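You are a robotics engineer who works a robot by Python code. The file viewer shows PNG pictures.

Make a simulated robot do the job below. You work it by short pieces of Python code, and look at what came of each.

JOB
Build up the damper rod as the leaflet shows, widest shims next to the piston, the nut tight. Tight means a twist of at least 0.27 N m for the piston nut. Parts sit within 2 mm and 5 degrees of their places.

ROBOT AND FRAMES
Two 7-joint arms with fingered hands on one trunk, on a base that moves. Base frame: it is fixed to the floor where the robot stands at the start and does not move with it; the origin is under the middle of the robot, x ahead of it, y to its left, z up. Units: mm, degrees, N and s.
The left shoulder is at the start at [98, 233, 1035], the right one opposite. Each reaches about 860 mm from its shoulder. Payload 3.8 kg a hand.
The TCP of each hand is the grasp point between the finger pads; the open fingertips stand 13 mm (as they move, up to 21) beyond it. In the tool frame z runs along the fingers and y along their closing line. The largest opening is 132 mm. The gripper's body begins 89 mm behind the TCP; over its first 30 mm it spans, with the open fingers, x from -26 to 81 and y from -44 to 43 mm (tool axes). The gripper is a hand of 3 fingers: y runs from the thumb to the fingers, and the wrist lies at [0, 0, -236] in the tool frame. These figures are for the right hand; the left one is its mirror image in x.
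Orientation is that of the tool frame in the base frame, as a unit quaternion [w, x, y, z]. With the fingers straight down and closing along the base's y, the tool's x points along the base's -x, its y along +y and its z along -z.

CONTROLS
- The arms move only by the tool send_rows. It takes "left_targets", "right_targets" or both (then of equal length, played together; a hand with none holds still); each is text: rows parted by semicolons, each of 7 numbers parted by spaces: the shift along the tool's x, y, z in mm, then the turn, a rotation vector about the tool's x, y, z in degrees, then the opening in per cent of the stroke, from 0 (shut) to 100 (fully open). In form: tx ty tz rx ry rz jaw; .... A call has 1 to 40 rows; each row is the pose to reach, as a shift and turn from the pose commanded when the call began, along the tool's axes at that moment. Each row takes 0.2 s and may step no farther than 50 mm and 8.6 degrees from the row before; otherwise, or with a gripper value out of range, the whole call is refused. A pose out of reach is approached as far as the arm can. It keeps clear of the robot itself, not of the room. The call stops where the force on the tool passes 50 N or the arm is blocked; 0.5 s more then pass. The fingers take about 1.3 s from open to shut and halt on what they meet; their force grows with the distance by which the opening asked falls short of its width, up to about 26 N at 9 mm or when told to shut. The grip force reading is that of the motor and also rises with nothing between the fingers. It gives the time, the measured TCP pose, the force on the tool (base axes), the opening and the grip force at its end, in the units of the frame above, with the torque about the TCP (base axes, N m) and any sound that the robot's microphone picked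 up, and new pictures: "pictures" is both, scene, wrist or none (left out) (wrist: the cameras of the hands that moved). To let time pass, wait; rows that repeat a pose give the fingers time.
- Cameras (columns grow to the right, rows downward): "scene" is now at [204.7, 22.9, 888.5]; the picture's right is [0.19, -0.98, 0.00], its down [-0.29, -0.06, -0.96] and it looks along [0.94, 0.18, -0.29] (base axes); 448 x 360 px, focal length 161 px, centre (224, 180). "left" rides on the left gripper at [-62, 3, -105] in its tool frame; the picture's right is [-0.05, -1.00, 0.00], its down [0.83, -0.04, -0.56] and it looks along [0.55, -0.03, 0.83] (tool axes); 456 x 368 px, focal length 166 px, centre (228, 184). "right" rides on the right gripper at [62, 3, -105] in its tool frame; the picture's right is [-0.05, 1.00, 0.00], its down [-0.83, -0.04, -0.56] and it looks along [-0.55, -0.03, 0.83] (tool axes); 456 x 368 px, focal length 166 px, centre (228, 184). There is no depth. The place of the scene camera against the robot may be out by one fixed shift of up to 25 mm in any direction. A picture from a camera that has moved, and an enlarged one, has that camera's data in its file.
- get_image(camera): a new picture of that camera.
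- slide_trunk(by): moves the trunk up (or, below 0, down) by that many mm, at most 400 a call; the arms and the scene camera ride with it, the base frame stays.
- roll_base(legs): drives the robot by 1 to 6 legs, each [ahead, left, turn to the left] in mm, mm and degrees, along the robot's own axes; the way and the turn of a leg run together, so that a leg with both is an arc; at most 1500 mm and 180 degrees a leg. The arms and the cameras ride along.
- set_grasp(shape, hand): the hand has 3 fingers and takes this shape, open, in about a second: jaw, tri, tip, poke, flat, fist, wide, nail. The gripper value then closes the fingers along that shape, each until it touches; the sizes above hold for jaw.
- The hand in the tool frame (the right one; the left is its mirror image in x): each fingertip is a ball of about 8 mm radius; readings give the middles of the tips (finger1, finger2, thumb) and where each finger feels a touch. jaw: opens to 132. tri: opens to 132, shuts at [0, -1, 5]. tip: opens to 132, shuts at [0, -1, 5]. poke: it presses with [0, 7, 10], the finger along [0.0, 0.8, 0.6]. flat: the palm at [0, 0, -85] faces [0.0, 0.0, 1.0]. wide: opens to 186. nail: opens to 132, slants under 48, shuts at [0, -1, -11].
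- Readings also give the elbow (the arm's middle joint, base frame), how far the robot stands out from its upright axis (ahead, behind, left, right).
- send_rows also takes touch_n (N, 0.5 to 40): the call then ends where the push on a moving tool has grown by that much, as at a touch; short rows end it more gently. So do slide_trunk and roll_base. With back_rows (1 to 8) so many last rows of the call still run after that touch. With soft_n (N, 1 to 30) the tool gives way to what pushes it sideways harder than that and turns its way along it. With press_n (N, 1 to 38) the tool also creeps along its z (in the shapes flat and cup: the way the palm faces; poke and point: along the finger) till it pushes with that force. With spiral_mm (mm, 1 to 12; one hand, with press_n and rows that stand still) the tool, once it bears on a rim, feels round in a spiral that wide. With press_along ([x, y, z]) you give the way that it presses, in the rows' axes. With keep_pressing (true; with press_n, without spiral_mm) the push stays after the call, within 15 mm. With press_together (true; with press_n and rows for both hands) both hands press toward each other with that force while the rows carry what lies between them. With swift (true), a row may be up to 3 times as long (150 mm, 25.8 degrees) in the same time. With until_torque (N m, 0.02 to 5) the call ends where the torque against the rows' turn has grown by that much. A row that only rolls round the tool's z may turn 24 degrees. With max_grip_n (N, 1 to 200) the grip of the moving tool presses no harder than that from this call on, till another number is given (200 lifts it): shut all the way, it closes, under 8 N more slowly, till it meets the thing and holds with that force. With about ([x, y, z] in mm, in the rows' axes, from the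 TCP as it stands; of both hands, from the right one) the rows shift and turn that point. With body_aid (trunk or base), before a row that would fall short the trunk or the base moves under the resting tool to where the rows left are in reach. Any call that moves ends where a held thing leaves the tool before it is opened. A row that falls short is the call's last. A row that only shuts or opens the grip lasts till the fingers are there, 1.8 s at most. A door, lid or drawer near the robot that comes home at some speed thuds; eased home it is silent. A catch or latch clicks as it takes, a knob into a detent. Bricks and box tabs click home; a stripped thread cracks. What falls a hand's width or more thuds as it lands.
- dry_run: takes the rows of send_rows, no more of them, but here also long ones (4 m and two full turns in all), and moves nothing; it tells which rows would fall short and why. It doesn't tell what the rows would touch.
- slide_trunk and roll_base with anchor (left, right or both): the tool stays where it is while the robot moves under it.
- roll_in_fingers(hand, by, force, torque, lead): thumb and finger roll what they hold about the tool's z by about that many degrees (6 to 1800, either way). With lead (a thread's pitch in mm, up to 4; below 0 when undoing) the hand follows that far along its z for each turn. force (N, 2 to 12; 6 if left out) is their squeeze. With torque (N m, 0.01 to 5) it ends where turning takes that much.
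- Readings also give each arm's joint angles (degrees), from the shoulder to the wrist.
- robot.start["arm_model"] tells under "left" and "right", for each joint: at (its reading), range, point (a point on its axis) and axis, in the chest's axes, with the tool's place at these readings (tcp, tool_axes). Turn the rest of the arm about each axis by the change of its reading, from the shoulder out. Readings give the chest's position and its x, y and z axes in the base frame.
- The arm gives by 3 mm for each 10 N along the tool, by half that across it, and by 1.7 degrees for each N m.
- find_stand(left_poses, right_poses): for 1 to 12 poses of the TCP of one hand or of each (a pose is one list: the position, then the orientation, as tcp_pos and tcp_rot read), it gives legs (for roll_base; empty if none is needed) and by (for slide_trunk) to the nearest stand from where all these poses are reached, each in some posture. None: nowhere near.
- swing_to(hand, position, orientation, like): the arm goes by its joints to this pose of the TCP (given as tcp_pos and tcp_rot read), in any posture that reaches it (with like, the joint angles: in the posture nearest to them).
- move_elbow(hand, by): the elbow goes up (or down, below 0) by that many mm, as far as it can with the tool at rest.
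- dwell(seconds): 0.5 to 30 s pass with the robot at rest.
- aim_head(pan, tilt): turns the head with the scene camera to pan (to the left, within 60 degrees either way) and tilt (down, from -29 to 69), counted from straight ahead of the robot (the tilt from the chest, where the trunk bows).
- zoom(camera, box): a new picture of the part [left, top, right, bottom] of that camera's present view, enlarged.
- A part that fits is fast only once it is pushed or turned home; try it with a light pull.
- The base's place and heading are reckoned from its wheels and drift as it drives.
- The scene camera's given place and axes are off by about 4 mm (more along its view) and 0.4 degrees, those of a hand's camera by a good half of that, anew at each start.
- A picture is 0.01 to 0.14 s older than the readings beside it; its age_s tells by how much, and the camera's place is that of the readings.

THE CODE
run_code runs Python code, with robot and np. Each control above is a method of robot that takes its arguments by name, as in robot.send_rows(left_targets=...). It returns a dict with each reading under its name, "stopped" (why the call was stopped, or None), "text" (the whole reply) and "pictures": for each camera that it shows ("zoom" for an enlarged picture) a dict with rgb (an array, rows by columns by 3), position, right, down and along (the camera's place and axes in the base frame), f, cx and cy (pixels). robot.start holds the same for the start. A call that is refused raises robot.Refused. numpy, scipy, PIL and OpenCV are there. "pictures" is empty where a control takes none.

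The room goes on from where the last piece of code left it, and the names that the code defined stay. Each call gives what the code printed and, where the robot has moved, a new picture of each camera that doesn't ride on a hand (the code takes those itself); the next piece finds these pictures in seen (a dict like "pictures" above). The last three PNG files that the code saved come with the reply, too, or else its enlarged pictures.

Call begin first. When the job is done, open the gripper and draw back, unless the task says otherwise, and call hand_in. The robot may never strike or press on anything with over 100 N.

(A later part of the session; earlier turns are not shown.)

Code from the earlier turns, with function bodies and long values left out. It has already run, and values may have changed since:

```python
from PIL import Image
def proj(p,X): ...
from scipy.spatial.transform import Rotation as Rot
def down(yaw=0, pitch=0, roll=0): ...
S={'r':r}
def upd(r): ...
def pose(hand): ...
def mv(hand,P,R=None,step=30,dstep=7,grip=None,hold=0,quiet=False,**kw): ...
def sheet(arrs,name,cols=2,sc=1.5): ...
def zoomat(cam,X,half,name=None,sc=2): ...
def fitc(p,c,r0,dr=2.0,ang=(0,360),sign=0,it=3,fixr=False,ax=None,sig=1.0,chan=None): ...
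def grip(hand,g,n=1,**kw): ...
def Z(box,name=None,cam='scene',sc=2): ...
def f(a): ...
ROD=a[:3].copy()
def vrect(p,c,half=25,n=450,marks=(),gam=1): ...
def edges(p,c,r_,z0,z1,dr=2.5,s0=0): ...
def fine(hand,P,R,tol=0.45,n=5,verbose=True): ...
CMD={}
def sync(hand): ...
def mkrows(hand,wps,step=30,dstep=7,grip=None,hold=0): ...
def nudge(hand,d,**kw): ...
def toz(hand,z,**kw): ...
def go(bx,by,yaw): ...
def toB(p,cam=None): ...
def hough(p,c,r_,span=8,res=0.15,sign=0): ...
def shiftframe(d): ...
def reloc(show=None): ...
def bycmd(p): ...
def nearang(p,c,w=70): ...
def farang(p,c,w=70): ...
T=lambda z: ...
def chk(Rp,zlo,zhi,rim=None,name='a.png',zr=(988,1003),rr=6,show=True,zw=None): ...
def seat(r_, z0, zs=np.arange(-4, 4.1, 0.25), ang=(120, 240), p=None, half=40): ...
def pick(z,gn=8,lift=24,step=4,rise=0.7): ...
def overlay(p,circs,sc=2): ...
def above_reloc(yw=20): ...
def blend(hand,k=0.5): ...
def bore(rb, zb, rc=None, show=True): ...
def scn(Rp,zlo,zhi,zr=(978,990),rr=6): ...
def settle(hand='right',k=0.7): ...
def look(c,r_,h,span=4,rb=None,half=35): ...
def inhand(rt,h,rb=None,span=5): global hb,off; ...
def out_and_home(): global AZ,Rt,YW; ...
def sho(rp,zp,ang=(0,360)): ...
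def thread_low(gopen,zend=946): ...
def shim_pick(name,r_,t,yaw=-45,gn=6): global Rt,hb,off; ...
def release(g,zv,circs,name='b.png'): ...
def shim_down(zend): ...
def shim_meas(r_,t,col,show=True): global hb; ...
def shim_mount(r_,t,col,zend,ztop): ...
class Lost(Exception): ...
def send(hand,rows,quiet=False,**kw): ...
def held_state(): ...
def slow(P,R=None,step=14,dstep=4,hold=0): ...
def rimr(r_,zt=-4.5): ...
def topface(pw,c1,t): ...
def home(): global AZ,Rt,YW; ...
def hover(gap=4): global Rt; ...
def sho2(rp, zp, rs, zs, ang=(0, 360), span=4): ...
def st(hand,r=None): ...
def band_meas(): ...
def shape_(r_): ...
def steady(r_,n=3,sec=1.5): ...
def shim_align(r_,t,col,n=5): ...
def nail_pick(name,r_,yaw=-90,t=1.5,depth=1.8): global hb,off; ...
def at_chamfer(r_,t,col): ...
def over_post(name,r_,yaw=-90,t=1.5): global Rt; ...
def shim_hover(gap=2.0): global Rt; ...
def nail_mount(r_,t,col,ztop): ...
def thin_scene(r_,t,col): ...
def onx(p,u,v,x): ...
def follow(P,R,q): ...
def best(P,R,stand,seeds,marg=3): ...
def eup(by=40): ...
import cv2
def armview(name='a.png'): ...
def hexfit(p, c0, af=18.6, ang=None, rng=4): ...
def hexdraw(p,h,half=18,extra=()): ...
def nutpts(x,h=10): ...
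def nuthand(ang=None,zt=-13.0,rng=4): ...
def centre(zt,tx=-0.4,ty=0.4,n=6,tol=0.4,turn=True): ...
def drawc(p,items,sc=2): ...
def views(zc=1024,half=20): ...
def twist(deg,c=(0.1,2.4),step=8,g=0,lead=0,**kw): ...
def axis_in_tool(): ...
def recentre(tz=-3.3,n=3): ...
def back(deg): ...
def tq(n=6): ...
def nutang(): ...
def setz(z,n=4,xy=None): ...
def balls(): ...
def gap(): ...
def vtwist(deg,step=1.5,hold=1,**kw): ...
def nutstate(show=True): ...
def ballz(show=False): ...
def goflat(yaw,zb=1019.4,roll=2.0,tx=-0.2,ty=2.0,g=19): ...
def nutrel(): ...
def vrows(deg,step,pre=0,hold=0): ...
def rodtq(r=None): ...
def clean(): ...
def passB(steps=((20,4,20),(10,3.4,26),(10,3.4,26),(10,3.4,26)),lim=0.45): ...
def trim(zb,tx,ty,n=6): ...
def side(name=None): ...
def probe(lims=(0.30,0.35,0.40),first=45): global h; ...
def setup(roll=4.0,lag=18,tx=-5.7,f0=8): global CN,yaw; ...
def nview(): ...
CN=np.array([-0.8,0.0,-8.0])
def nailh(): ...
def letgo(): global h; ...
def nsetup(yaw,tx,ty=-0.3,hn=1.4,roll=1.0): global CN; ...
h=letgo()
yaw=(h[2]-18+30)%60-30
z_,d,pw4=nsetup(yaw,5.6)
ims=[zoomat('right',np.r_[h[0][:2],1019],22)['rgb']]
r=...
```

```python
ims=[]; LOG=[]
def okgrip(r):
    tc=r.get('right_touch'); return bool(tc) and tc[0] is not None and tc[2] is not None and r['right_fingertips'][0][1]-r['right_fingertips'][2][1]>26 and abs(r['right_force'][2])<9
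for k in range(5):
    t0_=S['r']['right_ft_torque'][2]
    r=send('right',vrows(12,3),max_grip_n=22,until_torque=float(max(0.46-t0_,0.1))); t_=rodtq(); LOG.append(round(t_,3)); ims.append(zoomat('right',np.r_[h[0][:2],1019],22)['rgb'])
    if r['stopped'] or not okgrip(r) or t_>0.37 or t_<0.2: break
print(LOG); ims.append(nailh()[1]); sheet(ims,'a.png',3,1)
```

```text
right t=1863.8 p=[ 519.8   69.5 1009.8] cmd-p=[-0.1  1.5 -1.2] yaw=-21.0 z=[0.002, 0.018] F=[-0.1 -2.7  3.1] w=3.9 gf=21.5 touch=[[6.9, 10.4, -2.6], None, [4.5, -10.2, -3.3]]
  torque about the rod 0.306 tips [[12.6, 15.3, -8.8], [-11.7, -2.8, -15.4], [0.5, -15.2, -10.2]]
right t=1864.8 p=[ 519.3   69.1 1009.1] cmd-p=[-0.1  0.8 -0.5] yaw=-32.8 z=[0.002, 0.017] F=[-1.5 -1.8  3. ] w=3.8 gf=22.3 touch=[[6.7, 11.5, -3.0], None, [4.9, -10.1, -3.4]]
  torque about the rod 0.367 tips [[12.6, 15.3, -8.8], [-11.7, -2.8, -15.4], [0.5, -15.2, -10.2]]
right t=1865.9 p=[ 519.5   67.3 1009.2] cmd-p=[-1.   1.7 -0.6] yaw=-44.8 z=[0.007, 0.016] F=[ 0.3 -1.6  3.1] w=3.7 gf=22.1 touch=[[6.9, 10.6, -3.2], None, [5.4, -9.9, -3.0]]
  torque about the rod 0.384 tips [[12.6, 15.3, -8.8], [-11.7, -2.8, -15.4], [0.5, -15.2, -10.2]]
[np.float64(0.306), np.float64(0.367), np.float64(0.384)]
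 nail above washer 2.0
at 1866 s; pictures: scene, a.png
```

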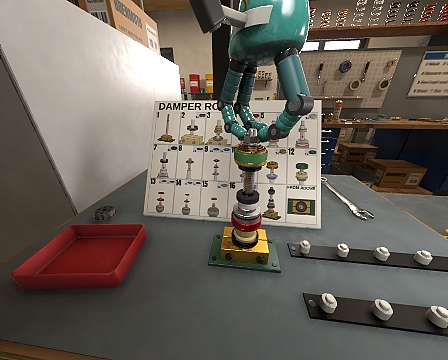

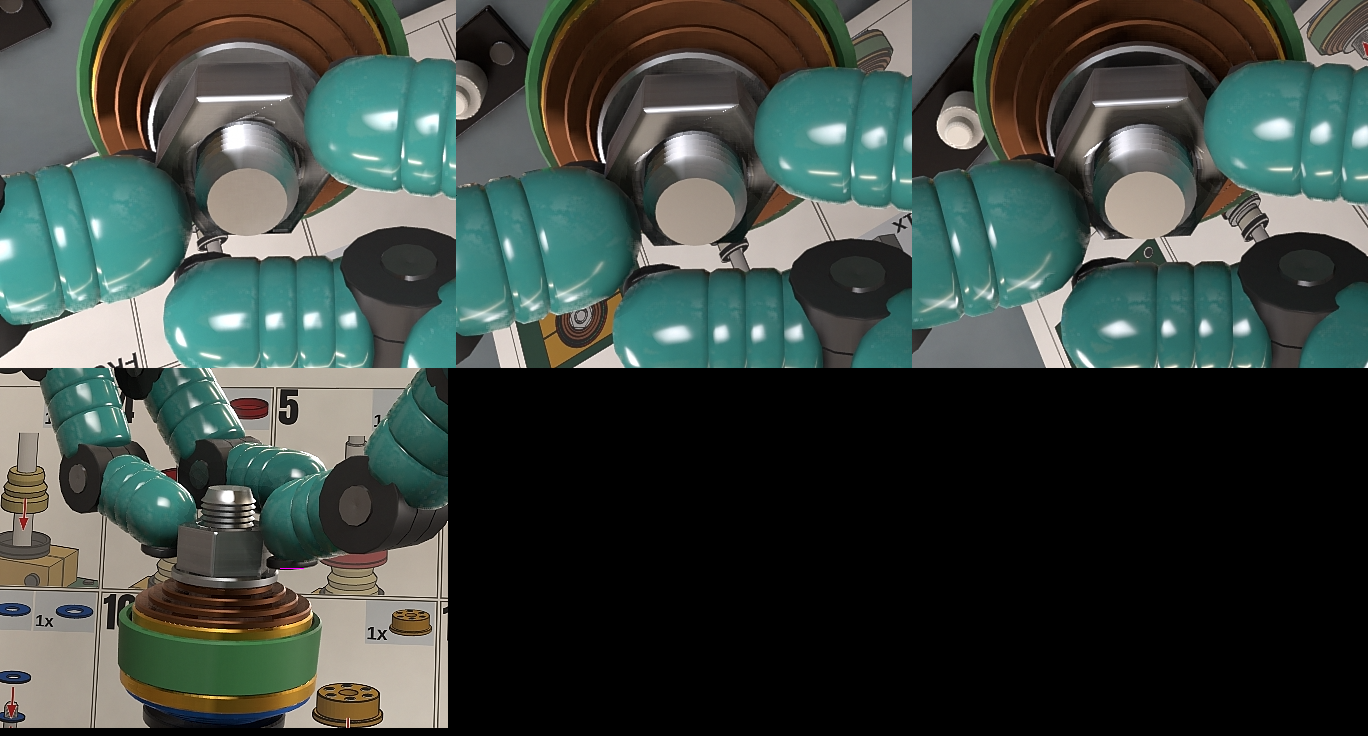

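```python
v=[]
for i in range(4):
    r=upd(robot.dwell(seconds=0.5)); v.append(rodtq(r))
print('held',np.round(v,3),round(np.mean(v),3)); st('right')
r=grip('right',26,7); upd(robot.dwell(seconds=1.0)); sync('right')
P_,R_=CMD['right']; mv('right',np.r_[P_[:2],1040],R_,step=6,hold=2); mv('right',(514,71,1040),down(0),hold=3,quiet=True); settle(); settle()
h=nutstate()
```

```text
torque about the rod 0.254 tips [[12.6, 15.3, -8.8], [-11.7, -2.8, -15.4], [0.5, -15.2, -10.2]]
  torque about the rod 0.198 tips [[12.6, 15.3, -8.8], [-11.7, -2.8, -15.4], [0.5, -15.2, -10.2]]
  torque about the rod 0.145 tips [[12.6, 15.3, -8.8], [-11.7, -2.8, -15.4], [0.5, -15.2, -10.2]]
  torque about the rod 0.136 tips [[12.6, 15.3, -8.8], [-11.7, -2.8, -15.4], [0.5, -15.2, -10.2]]
held [0.25 0.2  0.14 0.14] 0.183
right t=1868.0 p=[ 519.4   67.3 1009.3] cmd-p=[-0.9  1.7 -0.7] yaw=-45.3 z=[0.007, 0.016] F=[ 0.  -1.   3.4]m w=3.7 gf=21.8 touch=[[7.3, 10.4, -2.9], None, [5.7, -9.5, -3.0]]
right t=1870.8 p=[ 518.    67.7 1008.1] cmd-p=[0.5 1.2 0.5] yaw=-45.5 z=[0.008, 0.017] F=[-0.2 -0.3  0.6]m w=34.0 gf=0.1 touch=None
right t=1873.5 p=[ 518.8   68.9 1039.7] cmd-p=[-0.8 -1.2  0.3] yaw=-45.5 z=[0.008, 0.017] F=[-0.3 -0.2  0.2]m w=34.0 gf=0.0 touch=None
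 nut [ 514.    72.7 1019.8] 18.76 corner 43.1
at 1877 s; pictures: scene, a.png
```

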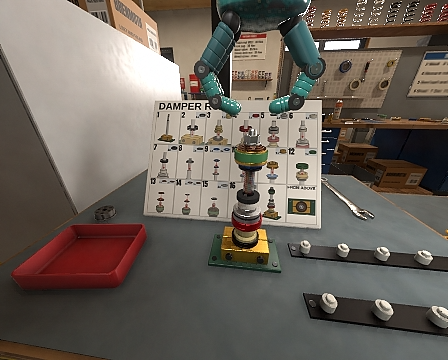

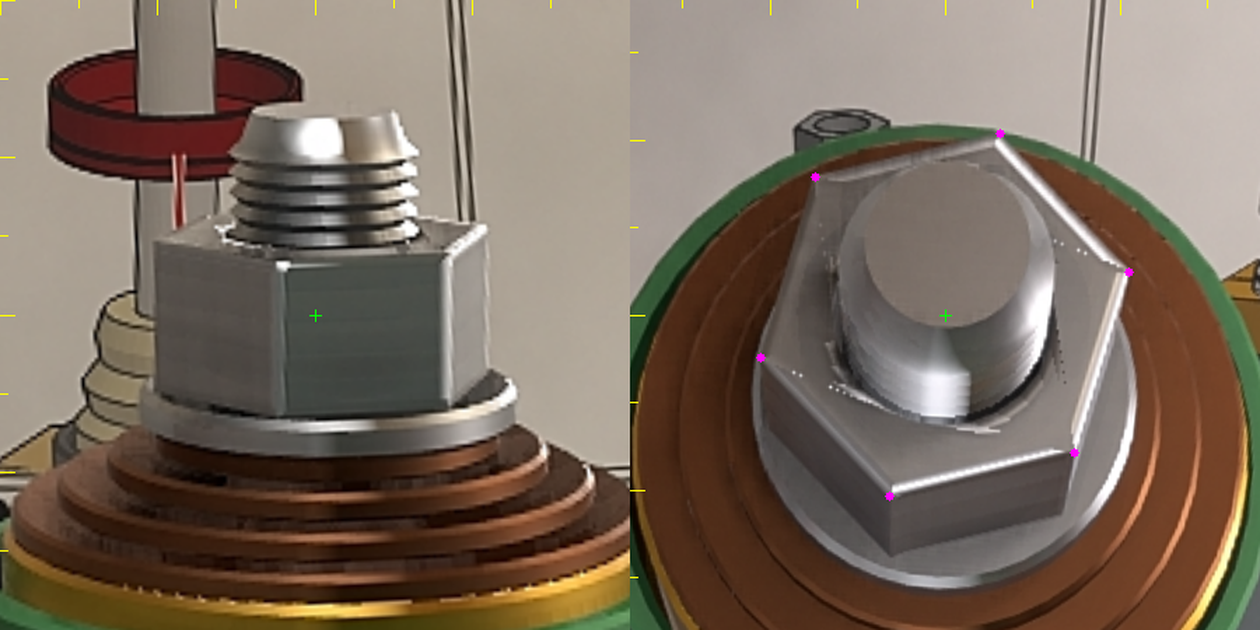

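```python
c0=h[2]; upd(robot.dwell(seconds=20)); h=nutstate(False); print('drift',round(h[2]-c0,2))
r=mv('right',(480,-60,1130),down(-20),grip=60,hold=2)
pz=zoomat('scene',np.r_[ROD[:2],885],75); Image.fromarray(pz['rgb']).resize((1120,900),Image.BICUBIC).save('a.png')
z=Z([250,180,290,226],'b.png','scene')
z=Z([140,98,325,228],'c.png','scene')
```

```text
nut [ 514.    72.7 1019.8] 18.77 corner 43.0
drift -0.09
right t=1899.2 p=[ 482.4  -59.1 1130.9] cmd-p=[-2.4 -0.9 -0.9] yaw=-20.0 z=[-0.003, 0.0] F=[-0.1 -0.  -0.2]m w=78.6 gf=0.1 touch=None
at 1899 s; pictures: scene, a.png, b.png, c.png
```

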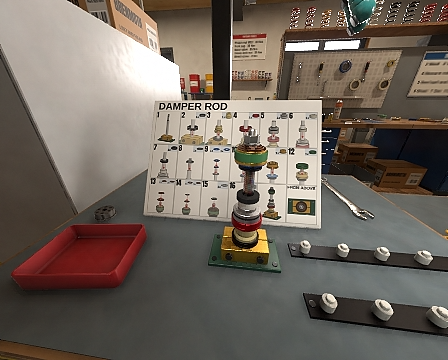

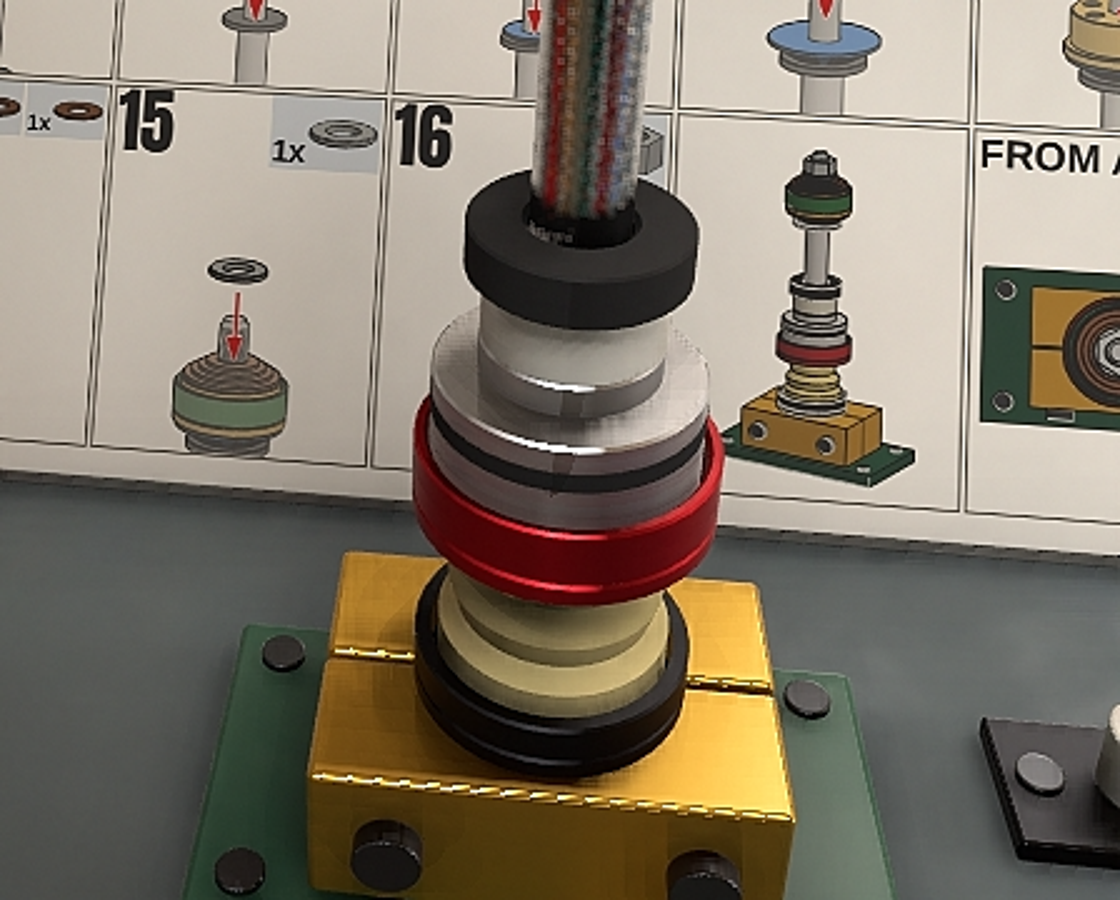

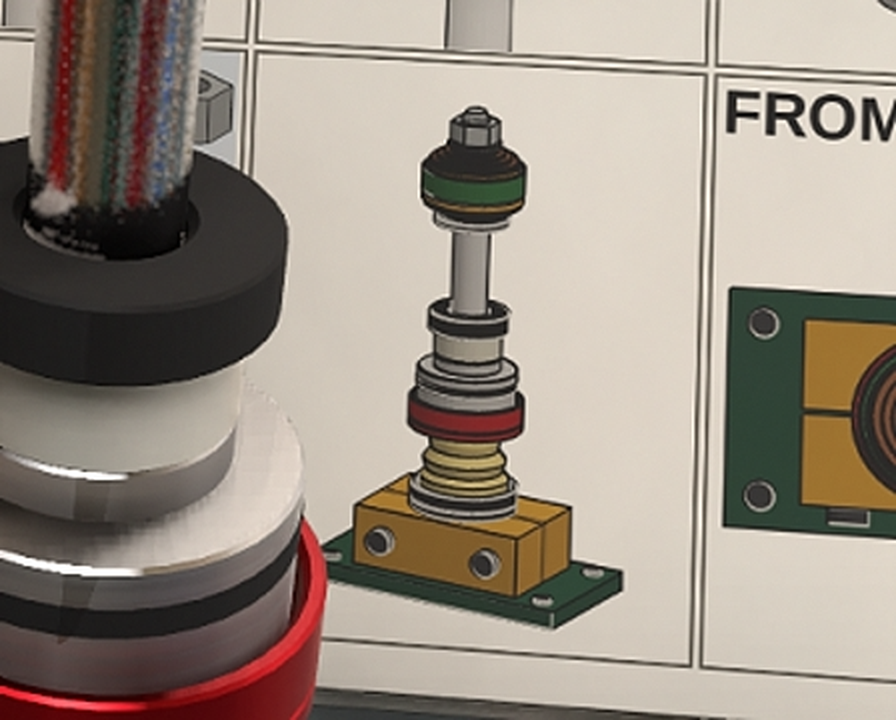

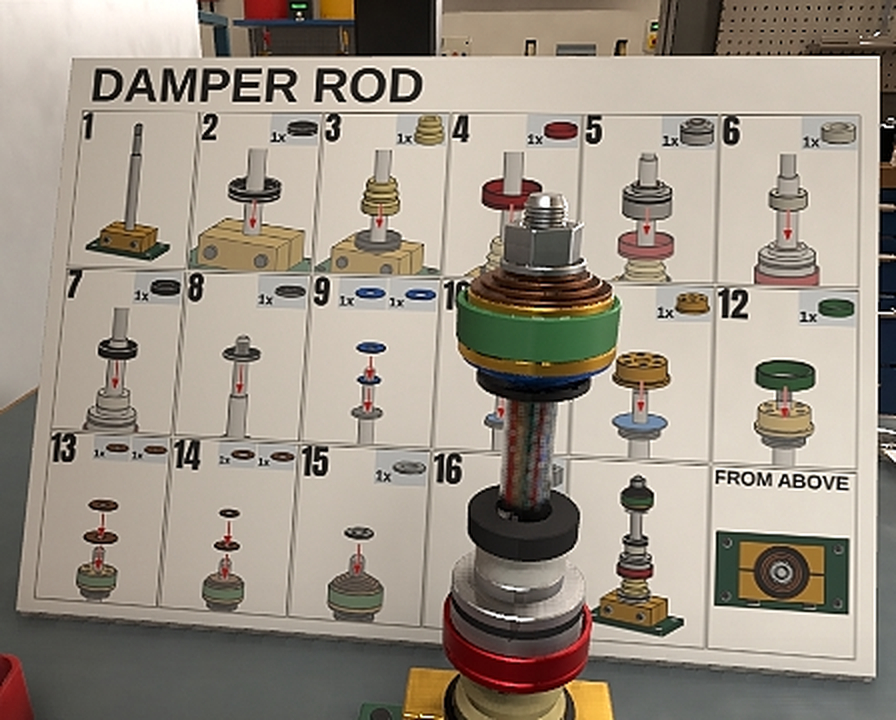

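```python
r=mv('right',(430,-220,1160),down(-10),grip=100,hold=4); upd(robot.dwell(seconds=1.0)); st('right'); st('left')
pz=zoomat('scene',np.r_[ROD[:2],998],36); Image.fromarray(pz['rgb']).resize((1120,900),Image.BICUBIC).save('a.png')
```

```text
right t=1901.3 p=[ 429.  -218.4 1160.6] cmd-p=[ 1.  -1.6 -0.6] yaw=-10.0 z=[0.0, 0.0] F=[-0.1 -0.4 -0. ]m w=131.0 gf=0.0 touch=None
right t=1902.3 p=[ 429.3 -218.2 1160.4] cmd-p=[ 0.3 -1.2 -0.2] yaw=-10.1 z=[0.003, 0.003] F=[ 0.2 -0.1  0.2]m w=131.0 gf=0.1 touch=None
left t=1902.3 p=[ 360.4  433.3 1124. ] cmd-p=[  4.8   3.  -15.3] yaw=71.0 z=[0.101, -0.322] F=[-0.1  0.1  0. ]m w=79.8 gf=0.1 touch=None
at 1902 s; pictures: scene, a.png
```

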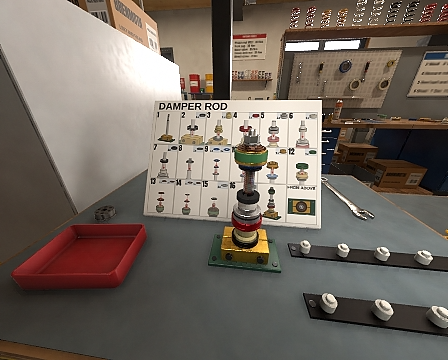

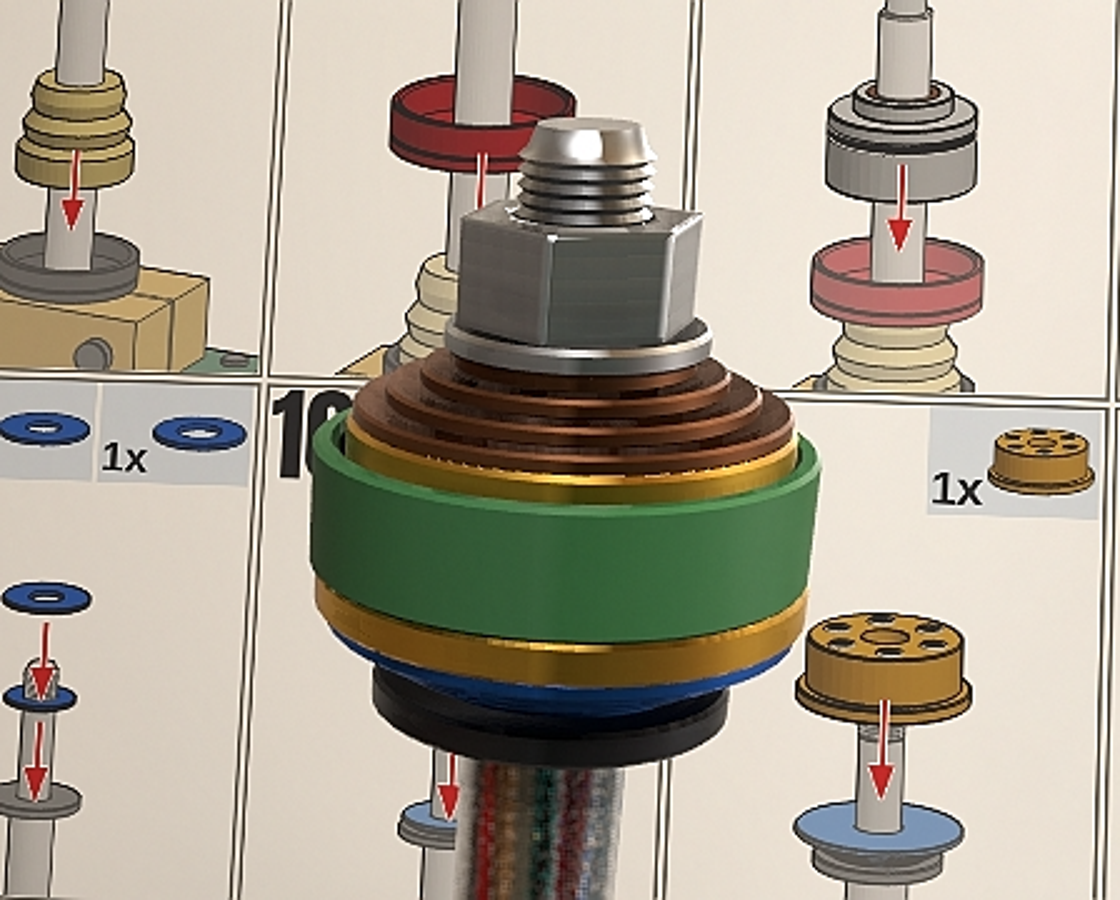

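Request:
hand_in()

```text
Handed in.
```

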